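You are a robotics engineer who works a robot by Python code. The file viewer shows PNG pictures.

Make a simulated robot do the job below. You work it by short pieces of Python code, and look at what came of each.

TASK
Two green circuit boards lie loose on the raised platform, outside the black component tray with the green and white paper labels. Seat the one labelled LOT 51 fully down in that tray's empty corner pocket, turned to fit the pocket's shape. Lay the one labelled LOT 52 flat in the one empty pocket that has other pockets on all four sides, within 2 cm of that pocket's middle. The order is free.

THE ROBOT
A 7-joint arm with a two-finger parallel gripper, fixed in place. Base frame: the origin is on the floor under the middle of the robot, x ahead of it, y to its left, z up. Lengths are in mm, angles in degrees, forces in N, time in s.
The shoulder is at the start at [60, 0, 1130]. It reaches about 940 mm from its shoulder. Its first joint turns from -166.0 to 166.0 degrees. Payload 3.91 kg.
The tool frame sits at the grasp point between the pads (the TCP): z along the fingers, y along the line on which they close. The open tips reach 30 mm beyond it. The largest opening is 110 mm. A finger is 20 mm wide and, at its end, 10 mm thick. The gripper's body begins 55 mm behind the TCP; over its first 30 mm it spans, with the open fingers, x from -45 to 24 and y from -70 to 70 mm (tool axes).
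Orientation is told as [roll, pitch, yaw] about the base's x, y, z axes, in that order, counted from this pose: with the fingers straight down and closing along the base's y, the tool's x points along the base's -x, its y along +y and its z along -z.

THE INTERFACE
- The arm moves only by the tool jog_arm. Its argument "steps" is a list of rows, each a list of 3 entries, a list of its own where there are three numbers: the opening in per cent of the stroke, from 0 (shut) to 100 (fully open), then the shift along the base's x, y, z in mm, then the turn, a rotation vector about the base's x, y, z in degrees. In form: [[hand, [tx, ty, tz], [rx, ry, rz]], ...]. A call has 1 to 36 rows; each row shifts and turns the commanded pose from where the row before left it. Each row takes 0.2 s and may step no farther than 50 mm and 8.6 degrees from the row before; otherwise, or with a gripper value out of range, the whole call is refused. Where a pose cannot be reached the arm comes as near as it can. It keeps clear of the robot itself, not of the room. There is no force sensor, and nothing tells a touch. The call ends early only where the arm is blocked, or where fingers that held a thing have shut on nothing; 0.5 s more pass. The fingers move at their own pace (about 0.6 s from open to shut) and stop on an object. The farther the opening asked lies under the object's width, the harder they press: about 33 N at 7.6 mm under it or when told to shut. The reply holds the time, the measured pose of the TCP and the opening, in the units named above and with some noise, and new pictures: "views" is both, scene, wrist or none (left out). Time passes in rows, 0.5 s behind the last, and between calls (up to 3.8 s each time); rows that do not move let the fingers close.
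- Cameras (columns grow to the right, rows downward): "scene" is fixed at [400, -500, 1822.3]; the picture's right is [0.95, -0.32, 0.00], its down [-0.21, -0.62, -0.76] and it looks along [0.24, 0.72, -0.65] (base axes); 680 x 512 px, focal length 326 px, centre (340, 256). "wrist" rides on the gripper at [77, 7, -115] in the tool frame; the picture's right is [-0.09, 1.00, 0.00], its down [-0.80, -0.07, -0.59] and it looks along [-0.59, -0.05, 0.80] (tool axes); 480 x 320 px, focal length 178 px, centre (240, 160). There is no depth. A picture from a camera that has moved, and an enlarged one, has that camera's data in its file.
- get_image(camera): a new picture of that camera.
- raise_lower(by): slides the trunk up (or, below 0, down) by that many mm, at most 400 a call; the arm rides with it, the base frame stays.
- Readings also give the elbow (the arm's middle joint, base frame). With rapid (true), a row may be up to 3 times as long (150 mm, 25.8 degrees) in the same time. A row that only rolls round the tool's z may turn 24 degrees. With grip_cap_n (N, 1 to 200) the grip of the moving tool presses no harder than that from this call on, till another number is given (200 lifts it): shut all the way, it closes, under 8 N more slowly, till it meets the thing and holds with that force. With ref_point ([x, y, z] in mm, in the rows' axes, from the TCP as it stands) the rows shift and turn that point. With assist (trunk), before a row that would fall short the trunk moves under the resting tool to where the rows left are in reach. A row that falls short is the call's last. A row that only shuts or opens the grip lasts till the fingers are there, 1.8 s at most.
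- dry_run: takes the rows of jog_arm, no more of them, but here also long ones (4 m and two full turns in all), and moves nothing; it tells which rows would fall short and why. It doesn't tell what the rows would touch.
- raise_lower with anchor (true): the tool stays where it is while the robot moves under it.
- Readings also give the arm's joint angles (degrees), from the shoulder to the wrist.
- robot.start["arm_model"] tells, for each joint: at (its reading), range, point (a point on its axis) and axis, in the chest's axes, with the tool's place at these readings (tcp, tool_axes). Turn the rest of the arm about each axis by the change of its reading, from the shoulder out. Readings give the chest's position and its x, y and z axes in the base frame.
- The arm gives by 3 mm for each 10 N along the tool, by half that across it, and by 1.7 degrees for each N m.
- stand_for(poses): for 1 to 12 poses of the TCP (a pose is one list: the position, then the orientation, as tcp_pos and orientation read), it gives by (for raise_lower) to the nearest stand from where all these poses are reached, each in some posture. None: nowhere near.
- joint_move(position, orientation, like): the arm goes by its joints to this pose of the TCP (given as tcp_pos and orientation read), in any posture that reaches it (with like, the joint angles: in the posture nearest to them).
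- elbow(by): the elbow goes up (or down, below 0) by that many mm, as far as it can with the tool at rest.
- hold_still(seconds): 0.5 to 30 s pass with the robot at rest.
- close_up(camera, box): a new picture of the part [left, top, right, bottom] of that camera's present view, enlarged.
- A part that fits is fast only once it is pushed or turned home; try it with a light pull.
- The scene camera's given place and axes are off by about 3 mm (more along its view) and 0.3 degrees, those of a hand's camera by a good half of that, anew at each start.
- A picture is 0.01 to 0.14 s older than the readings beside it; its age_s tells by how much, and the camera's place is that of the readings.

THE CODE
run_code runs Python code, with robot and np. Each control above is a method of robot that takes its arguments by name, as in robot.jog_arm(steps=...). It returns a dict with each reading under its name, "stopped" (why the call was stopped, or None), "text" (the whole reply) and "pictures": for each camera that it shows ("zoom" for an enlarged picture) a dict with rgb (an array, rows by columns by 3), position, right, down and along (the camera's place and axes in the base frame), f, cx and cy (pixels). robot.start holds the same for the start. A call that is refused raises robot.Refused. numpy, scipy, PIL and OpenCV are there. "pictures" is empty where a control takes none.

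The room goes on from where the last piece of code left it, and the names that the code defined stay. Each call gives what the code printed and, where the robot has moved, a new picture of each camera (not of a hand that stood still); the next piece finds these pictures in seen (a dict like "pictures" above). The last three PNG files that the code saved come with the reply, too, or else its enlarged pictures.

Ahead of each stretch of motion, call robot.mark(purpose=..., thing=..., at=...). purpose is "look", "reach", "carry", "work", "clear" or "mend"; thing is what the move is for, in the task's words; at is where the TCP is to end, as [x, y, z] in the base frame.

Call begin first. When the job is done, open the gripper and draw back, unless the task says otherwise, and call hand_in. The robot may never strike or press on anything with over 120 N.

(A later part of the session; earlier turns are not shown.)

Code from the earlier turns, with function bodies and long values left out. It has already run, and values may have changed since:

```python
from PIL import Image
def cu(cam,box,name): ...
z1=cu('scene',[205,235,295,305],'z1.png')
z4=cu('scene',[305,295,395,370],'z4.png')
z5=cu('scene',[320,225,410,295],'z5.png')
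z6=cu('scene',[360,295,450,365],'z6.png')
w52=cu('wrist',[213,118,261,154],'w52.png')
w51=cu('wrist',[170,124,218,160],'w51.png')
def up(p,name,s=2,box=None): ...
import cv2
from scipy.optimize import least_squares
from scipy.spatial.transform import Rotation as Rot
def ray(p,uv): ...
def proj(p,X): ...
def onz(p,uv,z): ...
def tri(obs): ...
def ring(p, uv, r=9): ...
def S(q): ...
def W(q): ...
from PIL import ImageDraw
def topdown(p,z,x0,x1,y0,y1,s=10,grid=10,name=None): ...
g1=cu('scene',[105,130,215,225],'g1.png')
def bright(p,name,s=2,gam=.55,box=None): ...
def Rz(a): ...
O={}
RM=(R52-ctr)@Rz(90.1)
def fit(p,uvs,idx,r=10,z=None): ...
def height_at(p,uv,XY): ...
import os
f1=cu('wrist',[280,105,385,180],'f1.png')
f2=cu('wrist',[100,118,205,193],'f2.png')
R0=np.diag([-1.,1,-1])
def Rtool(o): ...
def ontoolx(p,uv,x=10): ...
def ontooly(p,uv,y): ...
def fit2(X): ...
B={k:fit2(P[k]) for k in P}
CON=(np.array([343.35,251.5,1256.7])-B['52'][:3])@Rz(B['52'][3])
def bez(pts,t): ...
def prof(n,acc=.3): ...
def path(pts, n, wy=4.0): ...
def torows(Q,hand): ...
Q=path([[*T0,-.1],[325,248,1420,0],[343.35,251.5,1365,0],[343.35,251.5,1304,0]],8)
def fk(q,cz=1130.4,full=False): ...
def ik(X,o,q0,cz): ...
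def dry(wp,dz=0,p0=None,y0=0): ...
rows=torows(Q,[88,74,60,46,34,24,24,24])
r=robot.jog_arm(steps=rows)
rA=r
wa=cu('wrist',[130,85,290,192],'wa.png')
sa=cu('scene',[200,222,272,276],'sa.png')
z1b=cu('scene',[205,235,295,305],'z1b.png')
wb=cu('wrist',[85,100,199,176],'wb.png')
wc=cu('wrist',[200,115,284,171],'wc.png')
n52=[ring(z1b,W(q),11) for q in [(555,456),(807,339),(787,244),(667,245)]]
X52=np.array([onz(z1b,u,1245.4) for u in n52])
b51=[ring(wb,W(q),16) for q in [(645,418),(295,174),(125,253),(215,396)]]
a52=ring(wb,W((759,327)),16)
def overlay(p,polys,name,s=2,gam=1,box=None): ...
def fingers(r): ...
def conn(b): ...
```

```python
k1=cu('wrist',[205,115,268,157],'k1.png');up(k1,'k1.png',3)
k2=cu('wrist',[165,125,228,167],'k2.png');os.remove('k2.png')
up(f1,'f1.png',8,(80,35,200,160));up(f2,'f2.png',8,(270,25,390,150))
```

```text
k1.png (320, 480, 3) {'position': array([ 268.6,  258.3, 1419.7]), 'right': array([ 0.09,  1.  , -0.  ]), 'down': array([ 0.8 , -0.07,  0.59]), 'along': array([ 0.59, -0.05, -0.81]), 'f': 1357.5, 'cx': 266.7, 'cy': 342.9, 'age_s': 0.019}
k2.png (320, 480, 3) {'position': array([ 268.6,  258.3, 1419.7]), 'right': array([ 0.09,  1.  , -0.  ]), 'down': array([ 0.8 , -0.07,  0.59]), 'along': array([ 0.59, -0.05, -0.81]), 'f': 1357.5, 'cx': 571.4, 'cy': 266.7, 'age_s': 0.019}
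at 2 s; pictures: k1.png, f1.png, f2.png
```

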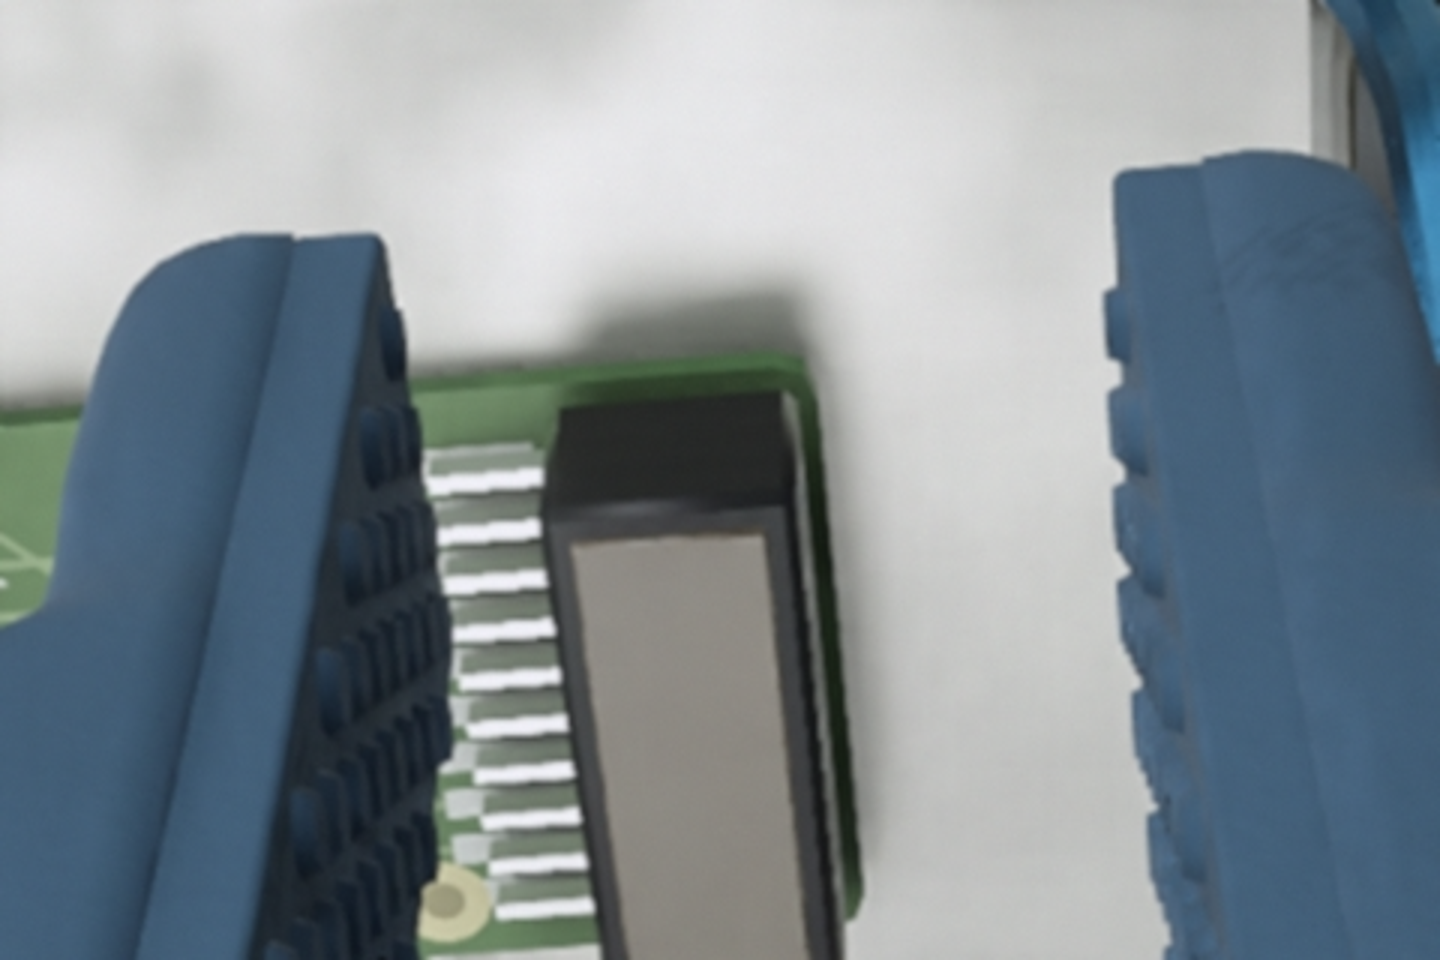

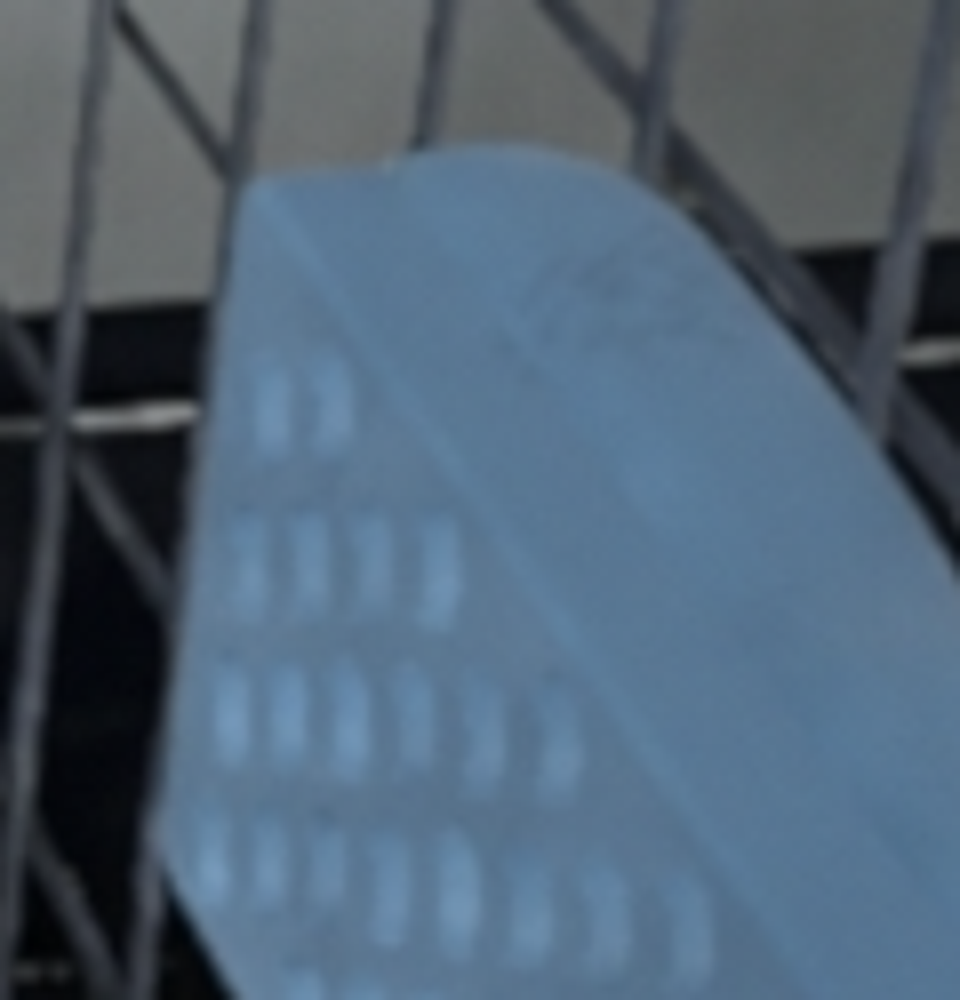

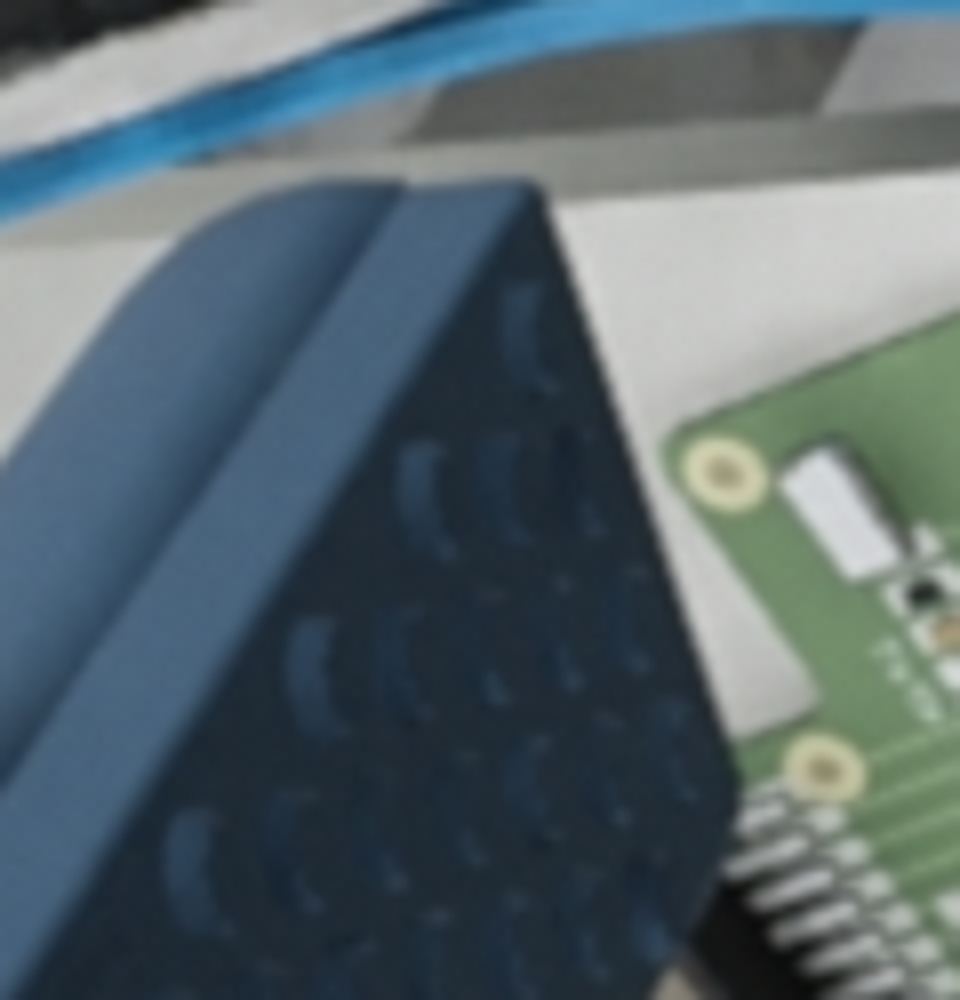

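```python
VIEWS={'0':robot.start,'A':rA}
OBS=[] # (camera, view, picture, uv, kind, id, sigma px)
def add(cam,view,p,uv,kind,idx,sg=.4): OBS.append((cam,view,p,np.array(uv,float),kind,idx,sg))
add('w','0',f1,np.array([243,180])/8+[80,35],'pad',(1,1),.7);add('w','0',f1,np.array([156,852])/8+[80,35],'pad',(-1,1),1.2)
add('w','0',f2,np.array([540,178])/8+[270,25],'pad',(1,-1),.7);add('w','0',f2,np.array([746,800])/8+[270,25],'pad',(-1,-1),1.2)
add('w','A',k1,np.array([1114,172])/3,'pad',(1,1),.8);add('w','A',k1,np.array([381,232])/3,'pad',(1,-1),.8)
add('s','0',g1,(372,314.5),'pad',(1,1),1.2);add('s','0',g1,(421.5,306),'pad',(-1,1),1.2)
for i in range(4):
    add('s','0',z1,O['52'][i][0],'52a',i);add('w','0',w52,O['52'][i][1],'52a',i)
    add('s','0',z1,O['51'][i][0],'51',i,.4 if i<3 else 1);add('w','0',w51,O['51'][i][1],'51',i)
    add('w','A',wb,b51[i],'51',i);add('s','A',z1b,n52[i],'52',i)
add('w','A',wb,a52,'52',0);add('w','A',k1,np.array([446,902])/3,'52',3,.7);add('w','A',wc,np.array([378,916])/3,'52',2,1)
BI={'52a':[353.8,219.5,90,0],'52':[383.3,212.3,89.8,0],'51':[360.8,115.5,-72.2,0]}
def corr(p,cam,view,x):
    q=dict(p)
    if cam=='s': dR=Rot.from_rotvec(np.radians(x['s'][3:])).as_matrix();q['position']=p['position']+x['s'][:3]
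    else:
        r=VIEWS[view];R=Rtool(r['orientation']);T=np.array(r['tcp_pos']);e=x.get('v'+view,np.zeros(6))
        dV=Rot.from_rotvec(np.radians(e[3:])).as_matrix()
        dR=dV@Rot.from_rotvec(R@np.radians(x['w'][3:])).as_matrix()
        q['position']=T+e[:3]+dV@(p['position']-T+R@x['w'][:3])
    for k in ('right','down','along'): q[k]=dR@p[k]
    return q
def toolpose(view,x):
    r=VIEWS[view];e=x.get('v'+view,np.zeros(6))
    return np.array(r['tcp_pos'])+e[:3],Rot.from_rotvec(np.radians(e[3:])).as_matrix()@Rtool(r['orientation'])
HELD={}
def heldpose(h):  # board frame in the upright tool frame (x=-tool x, y, z up)
    return h[:3],Rot.from_euler('xyz',h[3:],degrees=True).as_matrix()
def BA(verbose=True):
    x0={'s':np.zeros(6),'w':np.zeros(6),'pad':np.array([9.6,.5,29.8]),'z':np.array([1245.,1273.]),'rm':np.zeros(8),'sc':np.zeros(1)}
    for v in VIEWS:x0['v'+v]=np.zeros(6)
    for b in BI:x0[b]=np.array(BI[b][:3],float)
    for h in HELD:x0[h]=np.array(HELD[h],float)
    keys=list(x0);ix=np.cumsum([0]+[len(x0[k]) for k in keys])
    un=lambda v:{k:v[ix[i]:ix[i+1]] for i,k in enumerate(keys)}
    def f(v):
        x=un(v);res=[];rm=RM*(1+x['sc'][0]/100);rm[:,:2]+=x['rm'].reshape(4,2)
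        for cam,view,p,uv,kind,idx,sg in OBS:
            if kind=='pad':
                T,R=toolpose(view,x);X=T+R@[idx[0]*x['pad'][0],idx[1]*(VIEWS[view]['width']/2+x['pad'][1]),x['pad'][2]]
            elif kind in HELD:
                T,R=toolpose(view,x);t,Rb=heldpose(x[kind]);X=T+R@R0@(t+Rb@rm[idx])
            else: b=x[kind];X=Rz(b[2])@rm[idx]+[b[0],b[1],x['z'][BI[kind][3]]]
            res.append((proj(corr(p,cam,view,x),X)-uv)/sg)
        res+=[x['s']/[2.5,2.5,2.5,.2,.2,.2],x['w']/[1.3,1.3,1.3,.15,.15,.15],(x['pad']-[9.6,.5,29.8])/[.5,.3,.3],x['rm']/.1,x['sc']/1.]
        res+=[x['v'+v]/[.25,.25,.25,.07,.07,.07] for v in VIEWS]
        res+=[x[h][3:5]/3 for h in HELD]
        return np.concatenate(res)
    s=least_squares(f,np.concatenate([x0[k] for k in keys]));x=un(s.x);sd=un(np.sqrt(np.diag(np.linalg.inv(s.jac.T@s.jac))))
    if verbose:
        for k in keys:print(k,x[k],'+-',sd[k])
        e=np.abs(s.fun[:2*len(OBS)]).reshape(-1,2).max(1);print('worst',[(OBS[i][0],OBS[i][1],OBS[i][4],OBS[i][5],round(e[i],1)) for i in np.argsort(-e)[:4]])
    return x
for nm,p,uvs,b in [('t01',z4,[(138,116),(237,217),(325,192),(322,135)],(541.5,-83.4)),('t11',z4,[(447,36),(555,131),(640,108),(628,56)],(646.4,-83.7)),('t10',z6,[(146,217),(277,333),(370,304),(355,239)],(646.3,-154)),('t12',z5,[(266,394),(372,485),(454,461),(446,413)],(647.7,-13))]:
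    BI[nm]=[*b,0,1]
    for i,u in enumerate(uvs): add('s','0',p,ring(p,u,12),nm,i)
xs=BA()
```

```text
s [ 0.46  1.56 -1.38 -0.16 -0.15  0.02] +- [1.43 1.62 1.56 0.08 0.08 0.09]
w [-0.06  1.69  1.57  0.11 -0.05  0.24] +- [0.3  0.24 0.43 0.08 0.09 0.07]
pad [ 9.45  0.87 29.7 ] +- [0.1  0.08 0.29]
z [1241.69 1266.18] +- [0.64 1.17]
rm [-0.01  0.   -0.01  0.01  0.   -0.01  0.02  0.  ] +- [0.09 0.09 0.07 0.07 0.07 0.07 0.07 0.07]
sc [0.85] +- [0.27]
v0 [ 0.11  0.09  0.06  0.03 -0.01  0.  ] +- [0.22 0.23 0.23 0.06 0.06 0.06]
vA [-0.12 -0.11 -0.05  0.01  0.01 -0.  ] +- [0.22 0.23 0.23 0.06 0.07 0.06]
52a [355.49 219.77  89.88] +- [0.38 0.29 0.15]
52 [384.91 212.54  89.84] +- [0.41 0.28 0.17]
51 [362.35 115.23 -72.34] +- [0.41 0.39 0.15]
t01 [544.69 -79.1   -0.04] +- [0.83 1.16 0.2 ]
t11 [650.29 -79.88  -0.22] +- [1.03 1.21 0.21]
t10 [ 650.49 -150.5     0.24] +- [1.09 1.24 0.19]
t12 [651.46  -8.74  -0.33] +- [0.99 1.21 0.21]
worst [('w', '0', 'pad', (1, 1), np.float64(4.8)), ('w', '0', 'pad', (1, -1), np.float64(4.4)), ('w', 'A', 'pad', (1, 1), np.float64(3.9)), ('w', 'A', 'pad', (1, -1), np.float64(2.5))]
at 2 s; pictures: none, as the robot has not moved
```

```python
def BA(verbose=True):
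    x0={'s':np.zeros(6),'w':np.zeros(6),'pad':np.array([9.6,.5,29.8]),'z':np.array([1245.,1273.]),'rm':np.zeros(8),'sc':np.zeros(1)}
    for v in VIEWS:x0['v'+v]=np.zeros(6);x0['f'+v]=np.zeros(2)
    for b in BI:x0[b]=np.array(BI[b][:3],float)
    for h in HELD:x0[h]=np.array(HELD[h],float)
    keys=list(x0);ix=np.cumsum([0]+[len(x0[k]) for k in keys])
    un=lambda v:{k:v[ix[i]:ix[i+1]] for i,k in enumerate(keys)}
    def f(v):
        x=un(v);res=[];rm=RM*(1+x['sc'][0]/100);rm[:,:2]+=x['rm'].reshape(4,2);cache={}
        for cam,view,p,uv,kind,idx,sg in OBS:
            if kind=='pad':
                T,R=toolpose(view,x);X=T+R@[idx[0]*x['pad'][0],x['f'+view][0]+idx[1]*(VIEWS[view]['width']/2+x['pad'][1]+x['f'+view][1]),x['pad'][2]]
            elif kind in HELD:
                T,R=toolpose(view,x);t,Rb=heldpose(x[kind]);X=T+R@R0@(t+Rb@rm[idx])
            else: b=x[kind];X=Rz(b[2])@rm[idx]+[b[0],b[1],x['z'][BI[kind][3]]]
            if id(p) not in cache: cache[id(p)]=corr(p,cam,view,x)
            res.append((proj(cache[id(p)],X)-uv)/sg)
        res+=[x['s']/[2.5,2.5,2.5,.2,.2,.2],x['w']/[1.3,1.3,1.3,.15,.15,.15],(x['pad']-[9.6,.5,29.8])/[.5,.3,.3],x['rm']/.1,x['sc']/1.]
        res+=[x['v'+v]/[.25,.25,.25,.07,.07,.07] for v in VIEWS]+[x['f'+v]/[.5,.1] for v in VIEWS]
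        res+=[x[h][3:5]/3 for h in HELD]
        return np.concatenate(res)
    s=least_squares(f,np.concatenate([x0[k] for k in keys]));x=un(s.x);sd=un(np.sqrt(np.diag(np.linalg.inv(s.jac.T@s.jac))))
    if verbose:
        for k in keys:print(k,x[k],'+-',sd[k])
        e=np.abs(s.fun[:2*len(OBS)]).reshape(-1,2).max(1);print('worst',[(OBS[i][0],OBS[i][1],OBS[i][4],OBS[i][5],float(round(e[i],1))) for i in np.argsort(-e)[:4]])
    return x
xs=BA()
# connector top from the tan corners
zs=corr(z1b,'s','A',xs);wk=corr(wc,'w','A',xs)
C=[tri([(zs,W(a)),(wk,np.array(b)/3)]) for a,b in [((501,169),(658,401)),((504,193),(514,408)),((657,165),(563,773)),((651,139),(698,765))]]
print(C,np.mean([c[0] for c in C],0))
```

```text
s [ 0.84  1.59 -1.54 -0.15 -0.14  0.05] +- [1.44 1.64 1.56 0.08 0.08 0.09]
w [ 0.13  1.03  1.22 -0.02 -0.05  0.14] +- [0.33 0.42 0.48 0.08 0.09 0.07]
pad [ 9.46  0.92 29.71] +- [0.1  0.12 0.29]
z [1241.78 1266.01] +- [0.66 1.18]
rm [-0.01  0.01  0.    0.   -0.   -0.01  0.01  0.  ] +- [0.09 0.09 0.07 0.07 0.07 0.07 0.07 0.07]
sc [0.87] +- [0.27]
v0 [ 0.11 -0.04  0.07 -0.01 -0.02 -0.02] +- [0.22 0.23 0.23 0.06 0.06 0.06]
f0 [0.26 0.07] +- [0.35 0.09]
vA [-0.11  0.02 -0.06  0.    0.01 -0.  ] +- [0.22 0.23 0.23 0.06 0.07 0.06]
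fA [-0.48 -0.02] +- [0.34 0.09]
52a [355.48 219.82  89.93] +- [0.38 0.44 0.15]
52 [384.9  212.56  89.88] +- [0.42 0.44 0.17]
51 [362.4  115.27 -72.29] +- [0.42 0.51 0.15]
t01 [544.81 -78.84  -0.03] +- [0.83 1.2  0.2 ]
t11 [650.43 -79.6   -0.21] +- [1.04 1.24 0.21]
t10 [ 650.64 -150.24    0.25] +- [1.1  1.27 0.19]
t12 [651.57  -8.44  -0.32] +- [0.99 1.25 0.21]
worst [('w', '0', 'pad', (1, 1), 4.8), ('w', '0', 'pad', (1, -1), 3.9), ('w', 'A', 'pad', (1, 1), 3.5), ('w', 'A', 'pad', (1, -1), 2.4)]
[(array([ 360.9 ,  248.8 , 1252.49]), [np.float64(0.20682480171696507), np.float64(0.20682480171691506)]), (array([ 360.52,  240.07, 1253.26]), [np.float64(0.13309644227660092), np.float64(0.13309644227655112)]), (array([ 388.62,  239.79, 1252.99]), [np.float64(0.01733660847733138), np.float64(0.017336608477345757)]), (array([ 388.7 ,  248.76, 1252.67]), [np.float64(0.2613355851666255), np.float64(0.2613355851666468)])] [ 374.69  244.36 1252.85]
at 2 s; pictures: none, as the robot has not moved
```

```python
for cam,view,p,uv,kind,idx,sg in OBS:
    if kind=='pad':
        x=xs;T,R=toolpose(view,x);X=T+R@[idx[0]*x['pad'][0],x['f'+view][0]+idx[1]*(VIEWS[view]['width']/2+x['pad'][1]+x['f'+view][1]),x['pad'][2]]
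        print(cam,view,idx,proj(corr(p,cam,view,x),X)-uv)
np.set_printoptions(precision=4)
for v,p in (('0',f1),('A',k1)):
    R=Rtool(VIEWS[v]['orientation']);T=np.array(VIEWS[v]['tcp_pos'])
    print(v,VIEWS[v]['orientation'],R.T@(p['position']-T),R.T@p['right'],R.T@p['along'])
    X,Rr=fk(VIEWS[v]['joint angles']);print('  fk',X+[.2,.5,0],Rot.from_matrix(Rr@R0).as_euler('xyz',degrees=True))
for p in (rA['pictures'].get('wrist'),seen.get('wrist')):
    if p: print({k:v for k,v in p.items() if k!='rgb'})
print(robot.get_image(camera='wrist')['text'])
np.set_printoptions(precision=2)
```

```text
w 0 (1, 1) [-0.21  3.36]
w 0 (-1, 1) [0.45 0.82]
w 0 (1, -1) [0.5  2.73]
w 0 (-1, -1) [0.18 0.78]
w A (1, 1) [-0.08 -2.81]
w A (1, -1) [-0.18 -1.94]
s 0 (1, 1) [ 1.41 -0.67]
s 0 (-1, 1) [-2.24  1.06]
0 [0.0, -0.1, -0.1] [  77.0095    7.1652 -116.4346] [-0.0861  0.9963 -0.0009] [-0.5909 -0.0503  0.8052]
  fk [ 243.2998  233.297  1462.995 ] [ 0.0407  0.0028 -0.0664]
A [-0.1, 0.2, 0.0] [  75.8045    6.598  -115.7478] [-0.089   0.996  -0.0003] [-0.5913 -0.0526  0.8047]
  fk [ 343.6697  251.1531 1304.1199] [-0.148   0.1742  0.062 ]
{'position': array([ 268.6,  258.3, 1419.7]), 'right': array([ 0.089 ,  0.996 , -0.0017]), 'down': array([ 0.8035, -0.0709,  0.591 ]), 'along': array([ 0.5885, -0.054 , -0.8067]), 'f': 178.2, 'cx': 240.0, 'cy': 160.0, 'age_s': 0.019}
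taken
at 2 s; pictures: none, as the robot has not moved
```

```python
def basepose(r):
    X,Rr=fk(r['joint angles'],r['chest position'][2]);X=X+[r['chest position'][0],r['chest position'][1],0]
    R=Rot.from_matrix(np.array([Rr,Rtool(r['orientation'])])).mean().as_matrix()
    return (X+np.array(r['tcp_pos']))/2,R
BP={}
def toolpose(view,x):
    if view not in BP: BP[view]=basepose(VIEWS[view])
    T,R=BP[view];e=x.get('v'+view,np.zeros(6))
    return T+e[:3],Rot.from_rotvec(np.radians(e[3:])).as_matrix()@R
def axes(p):return np.stack([p['right'],p['down'],p['along']],1)
CM=Rot.from_matrix(np.array([basepose(VIEWS[v])[1].T@axes(p) for v,p in (('0',f1),('A',k1))])).mean().as_matrix();CP=np.array([76.6,6.9,-115.7])
def corr(p,cam,view,x):
    q=dict(p)
    if cam=='s':
        A=Rot.from_rotvec(np.radians(x['s'][3:])).as_matrix()@axes(p);q['position']=p['position']+x['s'][:3]
    else:
        T,R=toolpose(view,x);A=R@Rot.from_rotvec(np.radians(x['w'][3:])).as_matrix()@CM;q['position']=T+R@(CP+x['w'][:3])
    q['right'],q['down'],q['along']=A.T
    return q
xs=BA()
zs=corr(z1b,'s','A',xs);wk=corr(wc,'w','A',xs)
C=[tri([(zs,W(a)),(wk,np.array(b)/3)]) for a,b in [((501,169),(658,401)),((504,193),(514,408)),((657,165),(563,773)),((651,139),(698,765))]]
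print(np.array([c[0] for c in C]),np.mean([c[0] for c in C],0))
```

```text
s [ 0.63  3.43 -2.56 -0.13 -0.15  0.1 ] +- [1.43 1.64 1.56 0.08 0.08 0.09]
w [ 0.04  0.73  0.56 -0.08  0.01  0.03] +- [0.33 0.42 0.48 0.08 0.09 0.07]
pad [ 9.74  0.89 29.73] +- [0.1  0.12 0.29]
z [1242.44 1266.38] +- [0.66 1.17]
rm [-0.01  0.01  0.01  0.01 -0.   -0.01  0.01 -0.  ] +- [0.09 0.09 0.07 0.07 0.07 0.07 0.07 0.07]
sc [0.66] +- [0.27]
v0 [-0.11  0.07  0.15 -0.01  0.02  0.02] +- [0.22 0.23 0.23 0.06 0.06 0.06]
f0 [-0.14  0.  ] +- [0.35 0.09]
vA [ 0.1  -0.1  -0.12  0.02 -0.02 -0.03] +- [0.22 0.23 0.23 0.06 0.07 0.06]
fA [-0.1   0.04] +- [0.34 0.09]
52a [354.91 219.96  89.99] +- [0.38 0.44 0.15]
52 [384.22 212.86  89.97] +- [0.42 0.44 0.17]
51 [361.9  115.69 -72.2 ] +- [0.42 0.51 0.15]
t01 [544.06 -77.6    0.02] +- [0.83 1.2  0.2 ]
t11 [649.46 -78.25  -0.16] +- [1.04 1.24 0.21]
t10 [ 649.73 -148.75    0.3 ] +- [1.1  1.27 0.19]
t12 [650.55  -7.22  -0.27] +- [0.99 1.25 0.21]
worst [('w', 'A', '52', 2, 1.5), ('s', '0', 'pad', (-1, 1), 1.0), ('s', '0', 'pad', (1, 1), 0.8), ('s', 'A', '52', 2, 0.7)]
[[ 360.25  249.04 1253.02]
 [ 359.87  240.3  1253.81]
 [ 387.94  240.09 1253.54]
 [ 388.01  249.07 1253.21]] [ 374.02  244.62 1253.39]
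at 2 s; pictures: none, as the robot has not moved
```

```python
robot.mark(purpose='reach',thing='board LOT 52',at=[373.8,244.9,1279])
T,_=toolpose('A',xs)
Q=path([[*T,0],[368,245.5,1302,0],[373.8,244.9,1295,0],[373.8,244.9,1279,0]],6)
r=robot.jog_arm(steps=torows(Q,24));print(r['text'],basepose(r)[0]);rB=r;VIEWS['B']=r
wB=cu('wrist',[150,95,285,185],'wB.png');up(wB,'wB.png',3)
sB=cu('scene',[215,222,287,276],'sB.png');up(sB,'sB.png')
```

```text
t: 3.6
tcp_pos: [373.2, 246.9, 1280.1]
orientation: [-0.1, 0.2, 0.0]
width: 26.4
joint angles: [-28.9, 1.4, 9.3, 98.7, -0.2, 80.0, 38.2]
elbow: [95.7, 25.9, 1509.8]
joints allow a turn about the tool's z of: [130.0, -210.0]
trunk travel left (down, up): [-575.0, 35.0]
chest position: [0.1, 0.6, 1130.4]
chest axes: [[1.0, 0.0, 0.0001], [0.0, 1.0, -0.0001], [-0.0001, 0.0001, 1.0]] [ 373.34  246.18 1280.25]
wB.png (320, 480, 3) {'position': array([ 297.6,  253.7, 1396.3]), 'right': array([ 0.09,  1.  , -0.  ]), 'down': array([ 0.8 , -0.07,  0.59]), 'along': array([ 0.59, -0.05, -0.81]), 'f': 633.5, 'cx': 320.0, 'cy': 231.1, 'age_s': 0.031}
sB.png (512, 680, 3) {'position': array([ 400. , -500. , 1822.3]), 'right': array([ 0.95, -0.32,  0.  ]), 'down': array([-0.21, -0.62, -0.76]), 'along': array([ 0.24,  0.72, -0.65]), 'f': 3078.6, 'cx': 1180.6, 'cy': 322.1, 'age_s': 0.098}
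at 4 s; pictures: scene, wrist, wB.png, sB.png
```

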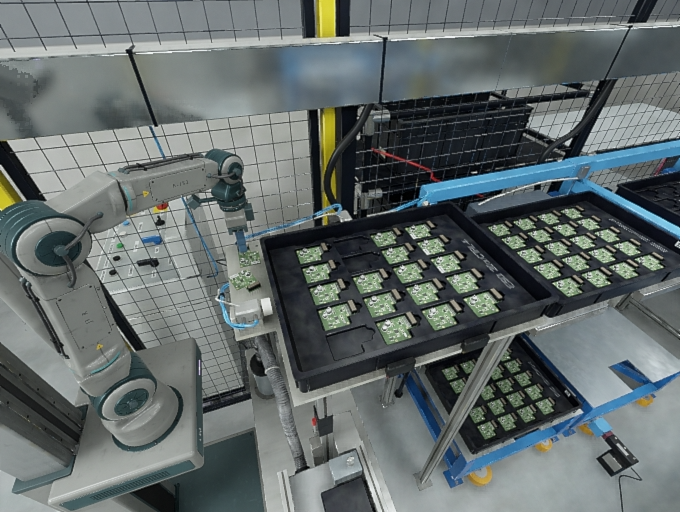

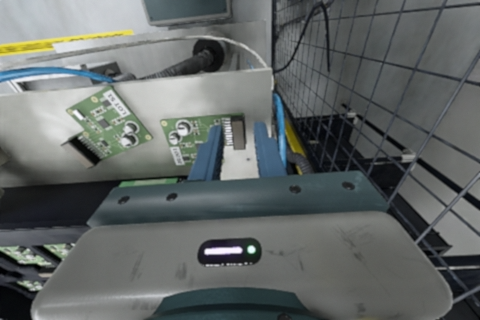

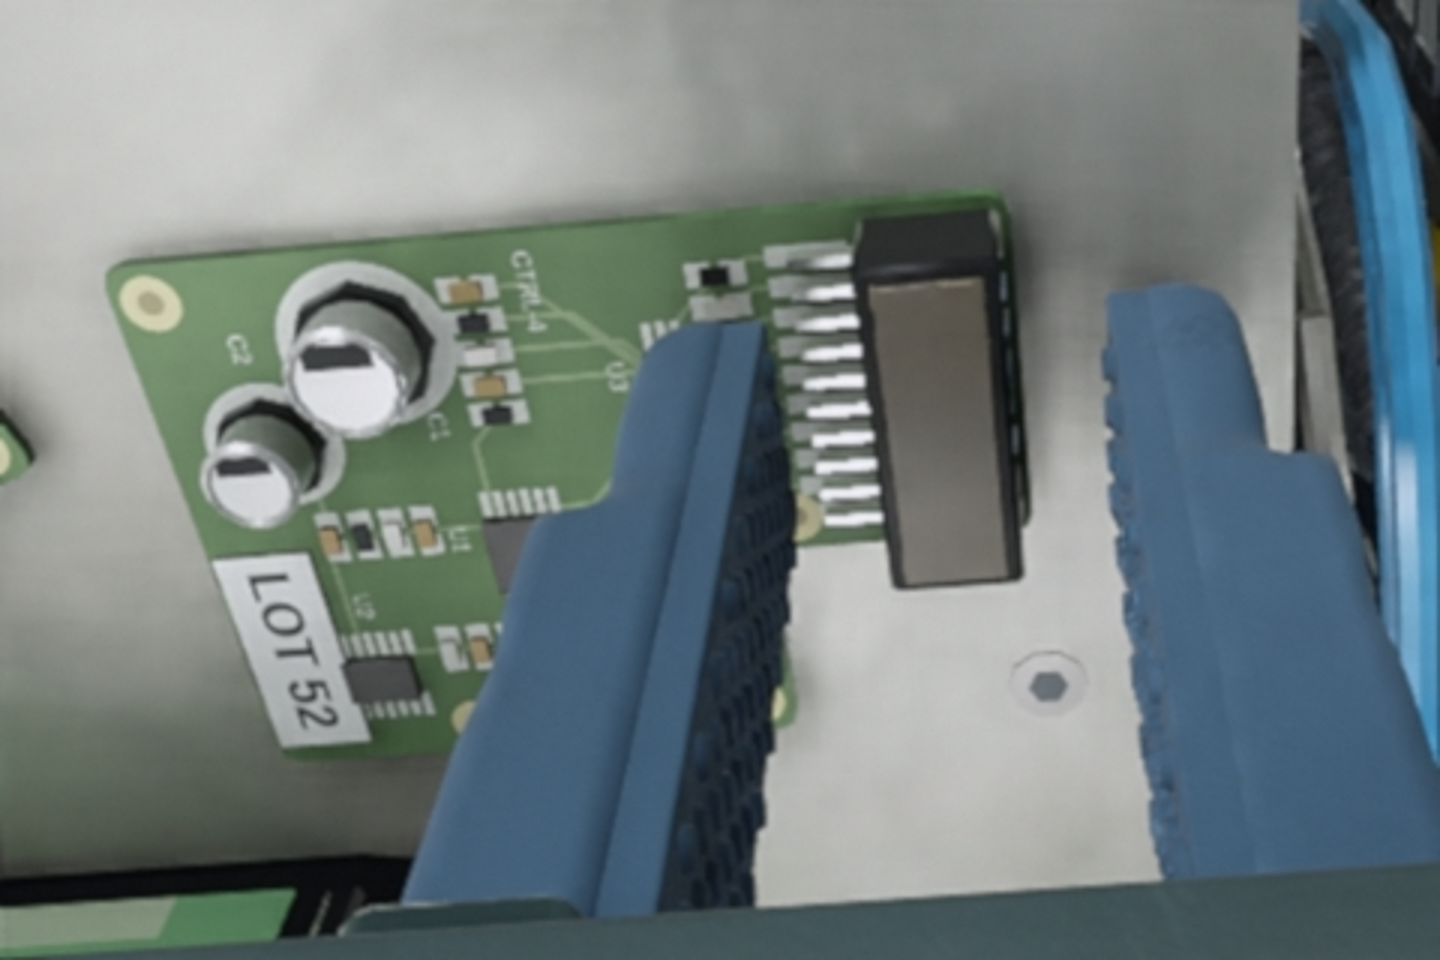

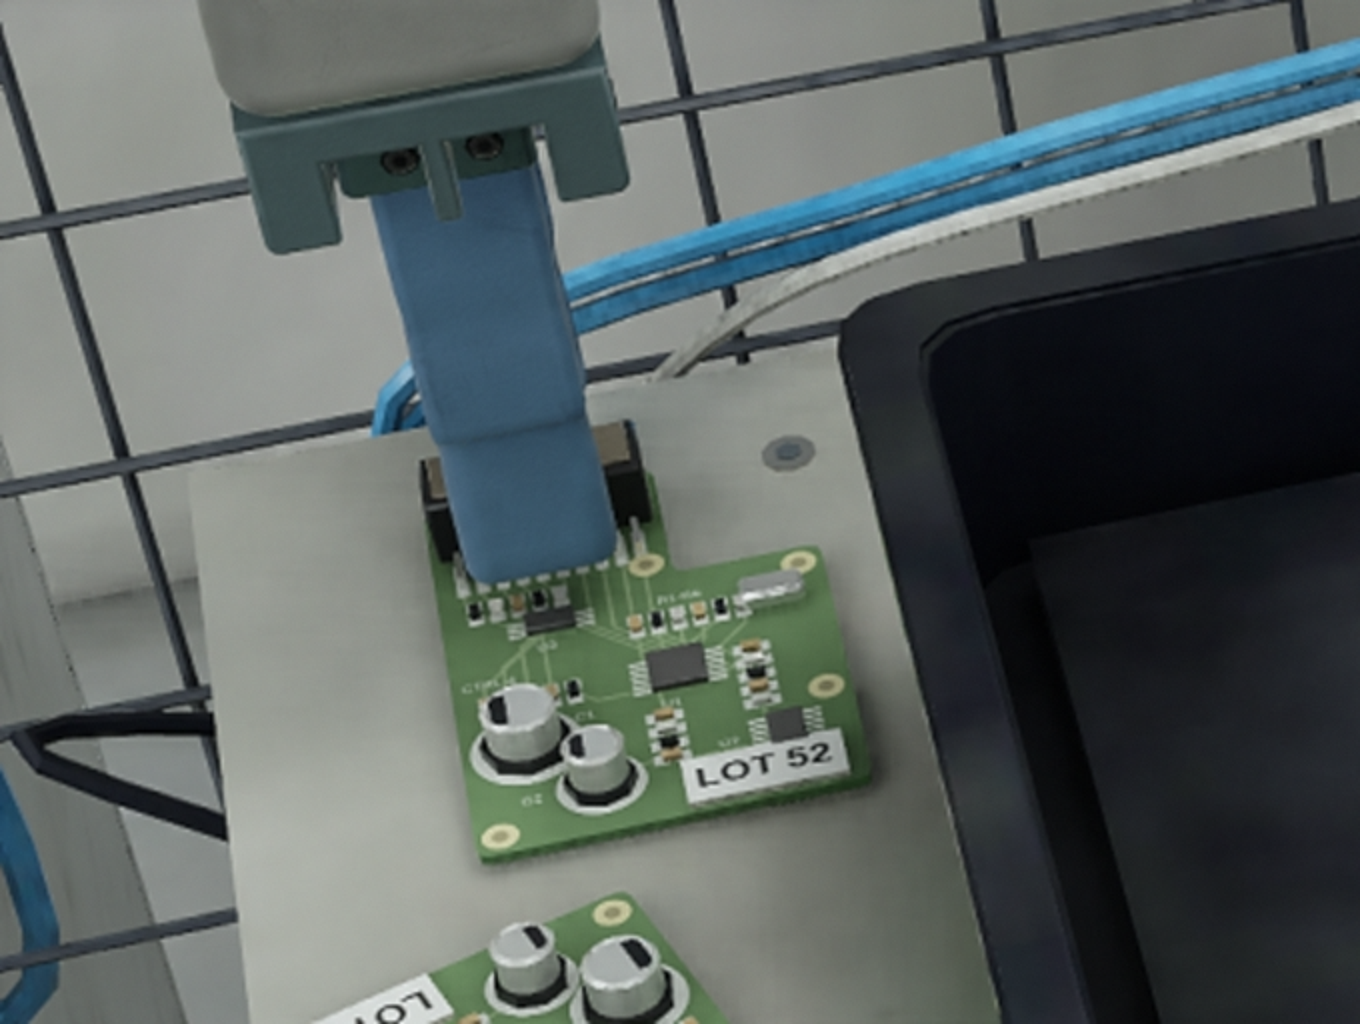

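```python
def rmod(x):
    rm=RM*(1+x['sc'][0]/100);rm[:,:2]+=x['rm'].reshape(4,2);return rm
def ringsof(kind,view,x):
    if kind in HELD:
        T,R=toolpose(view,x);t,Rb=heldpose(np.array(x.get(kind,HELD[kind]),float));return T+(t+rmod(x)@Rb.T)@(R@R0).T
    b=x.get(kind,BI[kind]);return rmod(x)@Rz(b[2]).T+[b[0],b[1],x['z'][BI[kind][3]]]
def zoomat(cam,view,X,x,wpx=None):
    full=dict(robot.start['pictures']['wrist' if cam=='w' else 'scene'])
    uv=proj(corr(full,cam,view,x),np.atleast_2d(X));c=(uv.max(0)+uv.min(0))/2;H,Wd=full['rgb'].shape[:2]
    w=wpx or max(Wd/6,np.ptp(uv[:,0])+16,(np.ptp(uv[:,1])+16)*Wd/H);h=w*H/Wd
    l=int(np.clip(c[0]-w/2,0,Wd-w));t=int(np.clip(c[1]-h/2,0,H-h))
    return robot.close_up(camera='wrist' if cam=='w' else 'scene',box=[l,t,int(l+w),int(t+h)])['pictures']['zoom']
def ring2(pc,X,search=2.5):
    # rectify round the expected place and match a ring template
    s=10;n=int((3.2+search)*s);g=np.arange(-n,n+1)/s;xx,yy=np.meshgrid(g,g)
    uv=proj(pc,np.stack([X[0]+xx,X[1]-yy,np.full_like(xx,X[2])],-1)).astype(np.float32)-.5
    im=cv2.remap(pc['rgb'],uv[...,0],uv[...,1],cv2.INTER_CUBIC)
    m=32;g2=np.arange(-m,m+1)/s;rr=np.hypot(*np.meshgrid(g2,g2))
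    t=cv2.GaussianBlur(np.where(rr<1.2,.55,np.where(rr<2.6,1.,0.)).astype(np.float32),(0,0),2)
    sc=cv2.matchTemplate(im[...,0].astype(np.float32),t,cv2.TM_CCOEFF_NORMED,mask=(rr<3.2).astype(np.float32));sc=np.nan_to_num(sc,nan=-1,posinf=-1,neginf=-1)
    j,i=np.unravel_index(sc.argmax(),sc.shape);di=dj=0
    if 0<i<sc.shape[1]-1 and 0<j<sc.shape[0]-1:
        di=.5*(sc[j,i-1]-sc[j,i+1])/(sc[j,i-1]-2*sc[j,i]+sc[j,i+1]);dj=.5*(sc[j-1,i]-sc[j+1,i])/(sc[j-1,i]-2*sc[j,i]+sc[j+1,i])
    d=np.array([(i+di+m-n)/s,-(j+dj+m-n)/s,0])
    return proj(pc,X+d),sc[j,i],d[:2]
def observe(cam,view,kind,x,search=2.5,thr=.85,ids=range(4)):
    X=ringsof(kind,view,x);p=zoomat(cam,view,X,x);pc=corr(p,cam,view,x);out=[]
    for i in ids:
        uv,sc,d=ring2(pc,X[i],search);out.append(f'{i}:{sc:.2f}{d}')
        if sc>thr: add(cam,view,p,uv,kind,i)
    print(cam,view,kind,*out);return p
observe('w','B','52',xs);observe('w','B','51',xs);observe('s','B','52',xs)
xs=BA();print(toolpose('B',xs)[0])
```

```text
w B 52 0:0.99[0.22 0.62] 1:0.46[0.22 0.39] 2:0.15[0.48 1.15] 3:0.17[0.58 1.31]
w B 51 0:0.99[0.3  0.61] 1:0.99[0.18 0.43] 2:0.77[0.22 0.37] 3:0.89[0.25 0.39]
s B 52 0:0.98[-0.02 -0.19] 1:0.97[ 0.03 -0.24] 2:0.88[ 0.06 -0.18] 3:0.88[ 0.16 -0.21]
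s [ 0.79  3.96 -2.62 -0.13 -0.18  0.12] +- [1.4  1.5  1.5  0.08 0.08 0.08]
w [ 0.13  0.49  0.6  -0.15 -0.02 -0.02] +- [0.3  0.4  0.47 0.07 0.08 0.07]
pad [ 9.75  0.89 29.73] +- [0.1  0.12 0.29]
z [1242.5  1266.49] +- [0.6  1.11]
rm [-0.01  0.01  0.02 -0.01 -0.01 -0.01  0.   -0.  ] +- [0.09 0.09 0.07 0.07 0.07 0.07 0.07 0.07]
sc [0.65] +- [0.26]
v0 [-0.1   0.12  0.18 -0.01  0.03  0.04] +- [0.22 0.23 0.23 0.06 0.06 0.05]
f0 [-0.12  0.  ] +- [0.34 0.09]
vA [ 0.16  0.17 -0.05  0.02 -0.02 -0.02] +- [0.18 0.18 0.2  0.06 0.07 0.05]
fA [-0.11  0.04] +- [0.34 0.09]
vB [-0.07 -0.33 -0.1   0.01 -0.01 -0.  ] +- [0.19 0.19 0.21 0.06 0.07 0.06]
fB [ 0. -0.] +- [0.5 0.1]
52a [355.02 220.35  90.02] +- [0.32 0.4  0.15]
52 [384.34 213.24  89.94] +- [0.35 0.4  0.16]
51 [362.04 116.12 -72.17] +- [0.35 0.46 0.14]
t01 [544.25 -77.05   0.05] +- [0.74 1.12 0.2 ]
t11 [649.64 -77.63  -0.13] +- [0.93 1.16 0.21]
t10 [ 649.94 -148.12    0.33] +- [0.99 1.18 0.19]
t12 [650.7   -6.6   -0.24] +- [0.88 1.18 0.21]
worst [('w', 'A', '52', 2, 1.5), ('s', '0', 'pad', (-1, 1), 1.1), ('w', 'A', '52', 0, 0.8), ('s', 'B', '52', 3, 0.7)]
[ 373.27  245.84 1280.15]
at 4 s; pictures: 046_zoom.png, 047_zoom.png, 048_zoom.png
```

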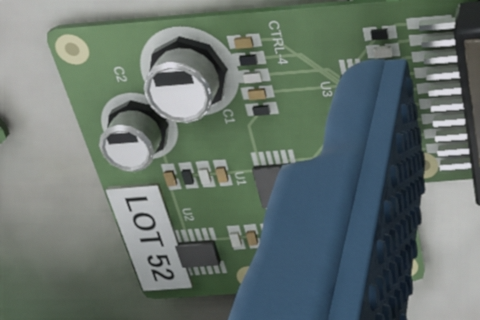

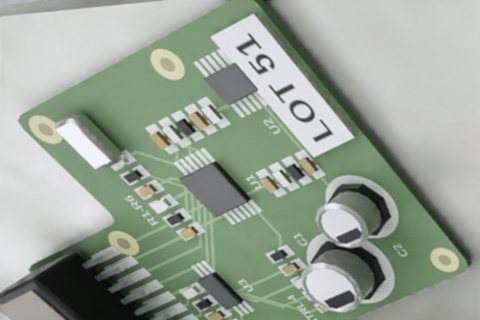

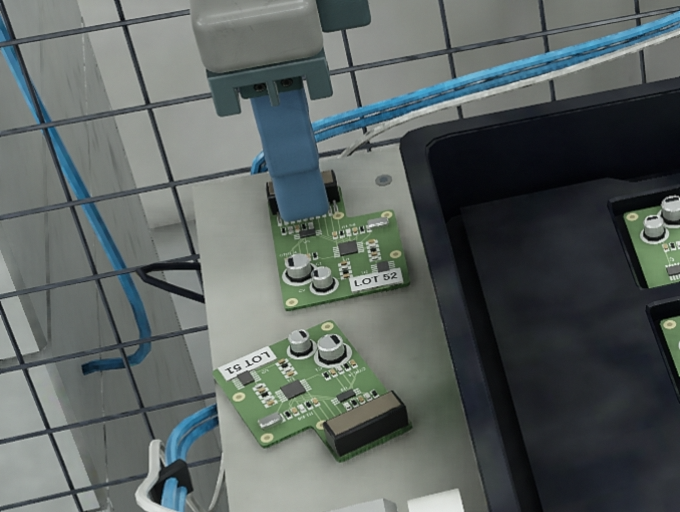

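```python
robot.mark(purpose='reach',thing='board LOT 52',at=[373.7,245.3,1279])
r=robot.jog_arm(steps=[[20,[.4,-.5,-1.2],[0,0,0]],[0,[0,0,0],[0,0,0]]],grip_cap_n=16);print(r['text'],basepose(r)[0]);VIEWS['C']=r
wC=cu('wrist',[150,95,285,185],'wC.png');up(wC,'wC.png',2)
```

```text
t: 4.8
tcp_pos: [373.1, 244.9, 1279.5]
orientation: [-0.1, 0.2, -0.1]
width: 11.4
joint angles: [-28.9, 1.4, 9.3, 98.9, -0.2, 79.8, 38.3]
elbow: [95.7, 25.9, 1509.8]
joints allow a turn about the tool's z of: [130.0, -210.0]
trunk travel left (down, up): [-575.0, 35.0]
chest position: [0.1, 0.5, 1130.4]
chest axes: [[1.0, 0.0, 0.0001], [0.0, 1.0, -0.0001], [-0.0001, 0.0001, 1.0]] [ 373.25  245.1  1279.33]
wC.png (320, 480, 3) {'position': array([ 296.8,  251.7, 1395. ]), 'right': array([ 0.09,  1.  , -0.  ]), 'down': array([ 0.8 , -0.07,  0.59]), 'along': array([ 0.59, -0.06, -0.8 ]), 'f': 633.5, 'cx': 320.0, 'cy': 231.1, 'age_s': 0.033}
at 5 s; pictures: scene, wrist, wC.png
```

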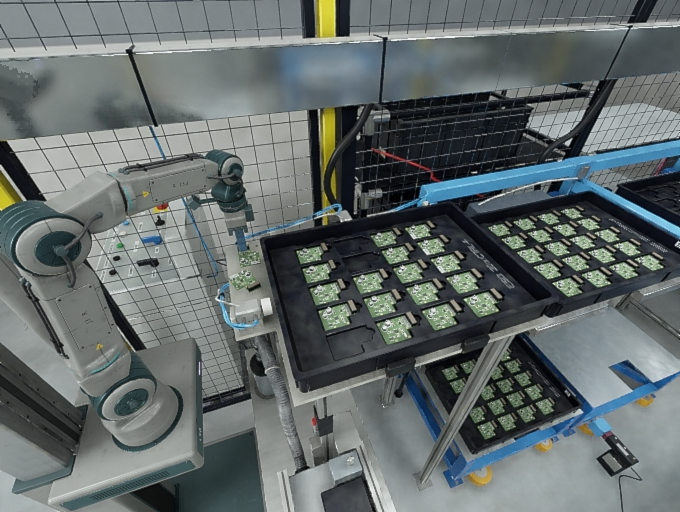

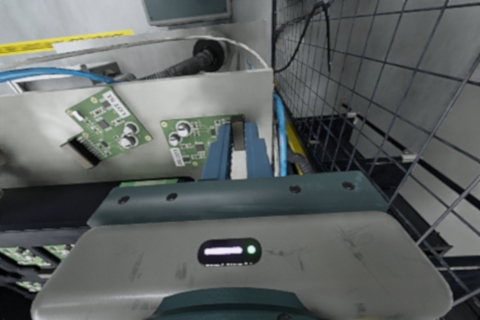

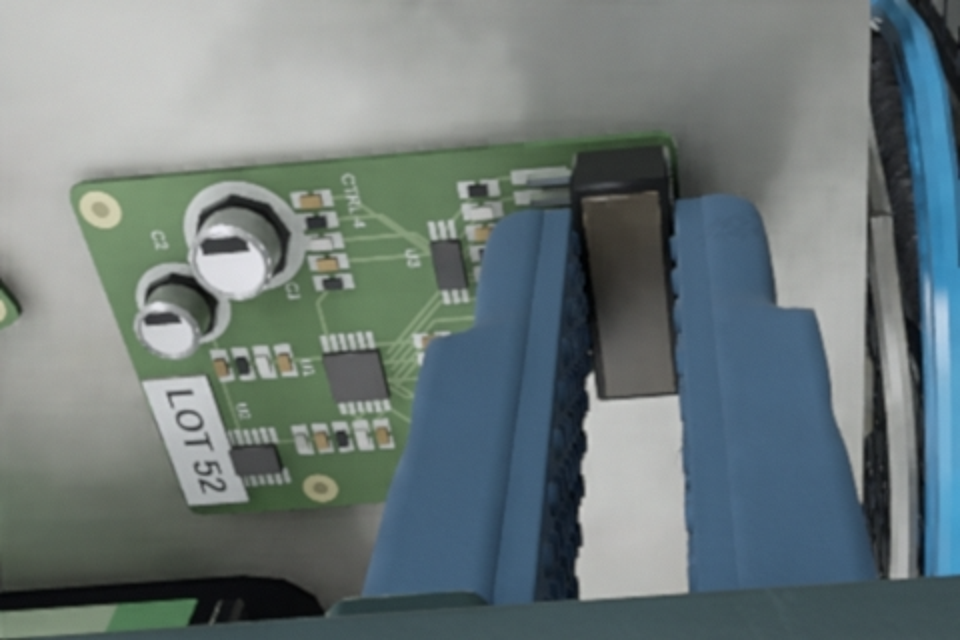

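```python
robot.mark(purpose='carry',thing='board LOT 52',at=[682,74,1304])
r=robot.raise_lower(by=34);print(r['text'],basepose(r)[0]);VIEWS['D']=r
wD=cu('wrist',[150,95,285,185],'wD.png');up(wD,'wD.png',2)
sD=cu('scene',[210,210,282,264],'sD.png')
T,R=toolpose('C',xs);b=xs['52']
HELD['h52']=[*((R@R0).T@(np.array([b[0],b[1],xs['z'][0]])-T)),0,0,90];print(HELD)
observe('w','D','h52',xs);observe('s','D','h52',xs);observe('w','D','51',xs);
```

```text
t: 5.8
tcp_pos: [372.9, 245.7, 1312.6]
orientation: [-0.1, 0.2, 0.0]
width: 11.4
joint angles: [-31.0, 1.5, 7.2, 99.0, -0.2, 79.8, 38.3]
elbow: [97.9, 26.7, 1544.2]
trunk travel left (down, up): [-609.0, 1.0]
chest position: [-1.1, -1.3, 1164.3]
chest axes: [[1.0, 0.0, 0.0], [0.0, 1.0, -0.0001], [0.0, 0.0001, 1.0]] [ 372.47  244.6  1312.16]
wD.png (320, 480, 3) {'position': array([ 296.9,  251.8, 1427.7]), 'right': array([ 0.09,  1.  , -0.  ]), 'down': array([ 0.8 , -0.07,  0.59]), 'along': array([ 0.59, -0.05, -0.81]), 'f': 633.5, 'cx': 320.0, 'cy': 231.1, 'age_s': 0.031}
sD.png (512, 680, 3) {'position': array([ 400. , -500. , 1822.3]), 'right': array([ 0.95, -0.32,  0.  ]), 'down': array([-0.21, -0.62, -0.76]), 'along': array([ 0.24,  0.72, -0.65]), 'f': 3078.6, 'cx': 1227.8, 'cy': 435.4, 'age_s': 0.064}
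{'h52': [np.float64(11.22808945924896), np.float64(-31.80596190319243), np.float64(-36.844824984132366), 0, 0, 90]}
w D h52 0:0.99[ 0.48 -0.62] 1:0.99[ 0.72 -0.52] 2:0.46[1.86 2.19] 3:0.41[1.91 0.62]
s D h52 0:0.98[1.15 1.34] 1:0.97[1.16 1.74] 2:0.85[1.17 1.95] 3:0.87[1.13 1.73]
w D 51 0:0.46[-0.97 -1.71] 1:0.99[-1.01 -1.65] 2:0.89[-1.02 -1.66] 3:0.89[-1.01 -1.66]
at 6 s; pictures: scene, wrist, wD.png, sD.png
```

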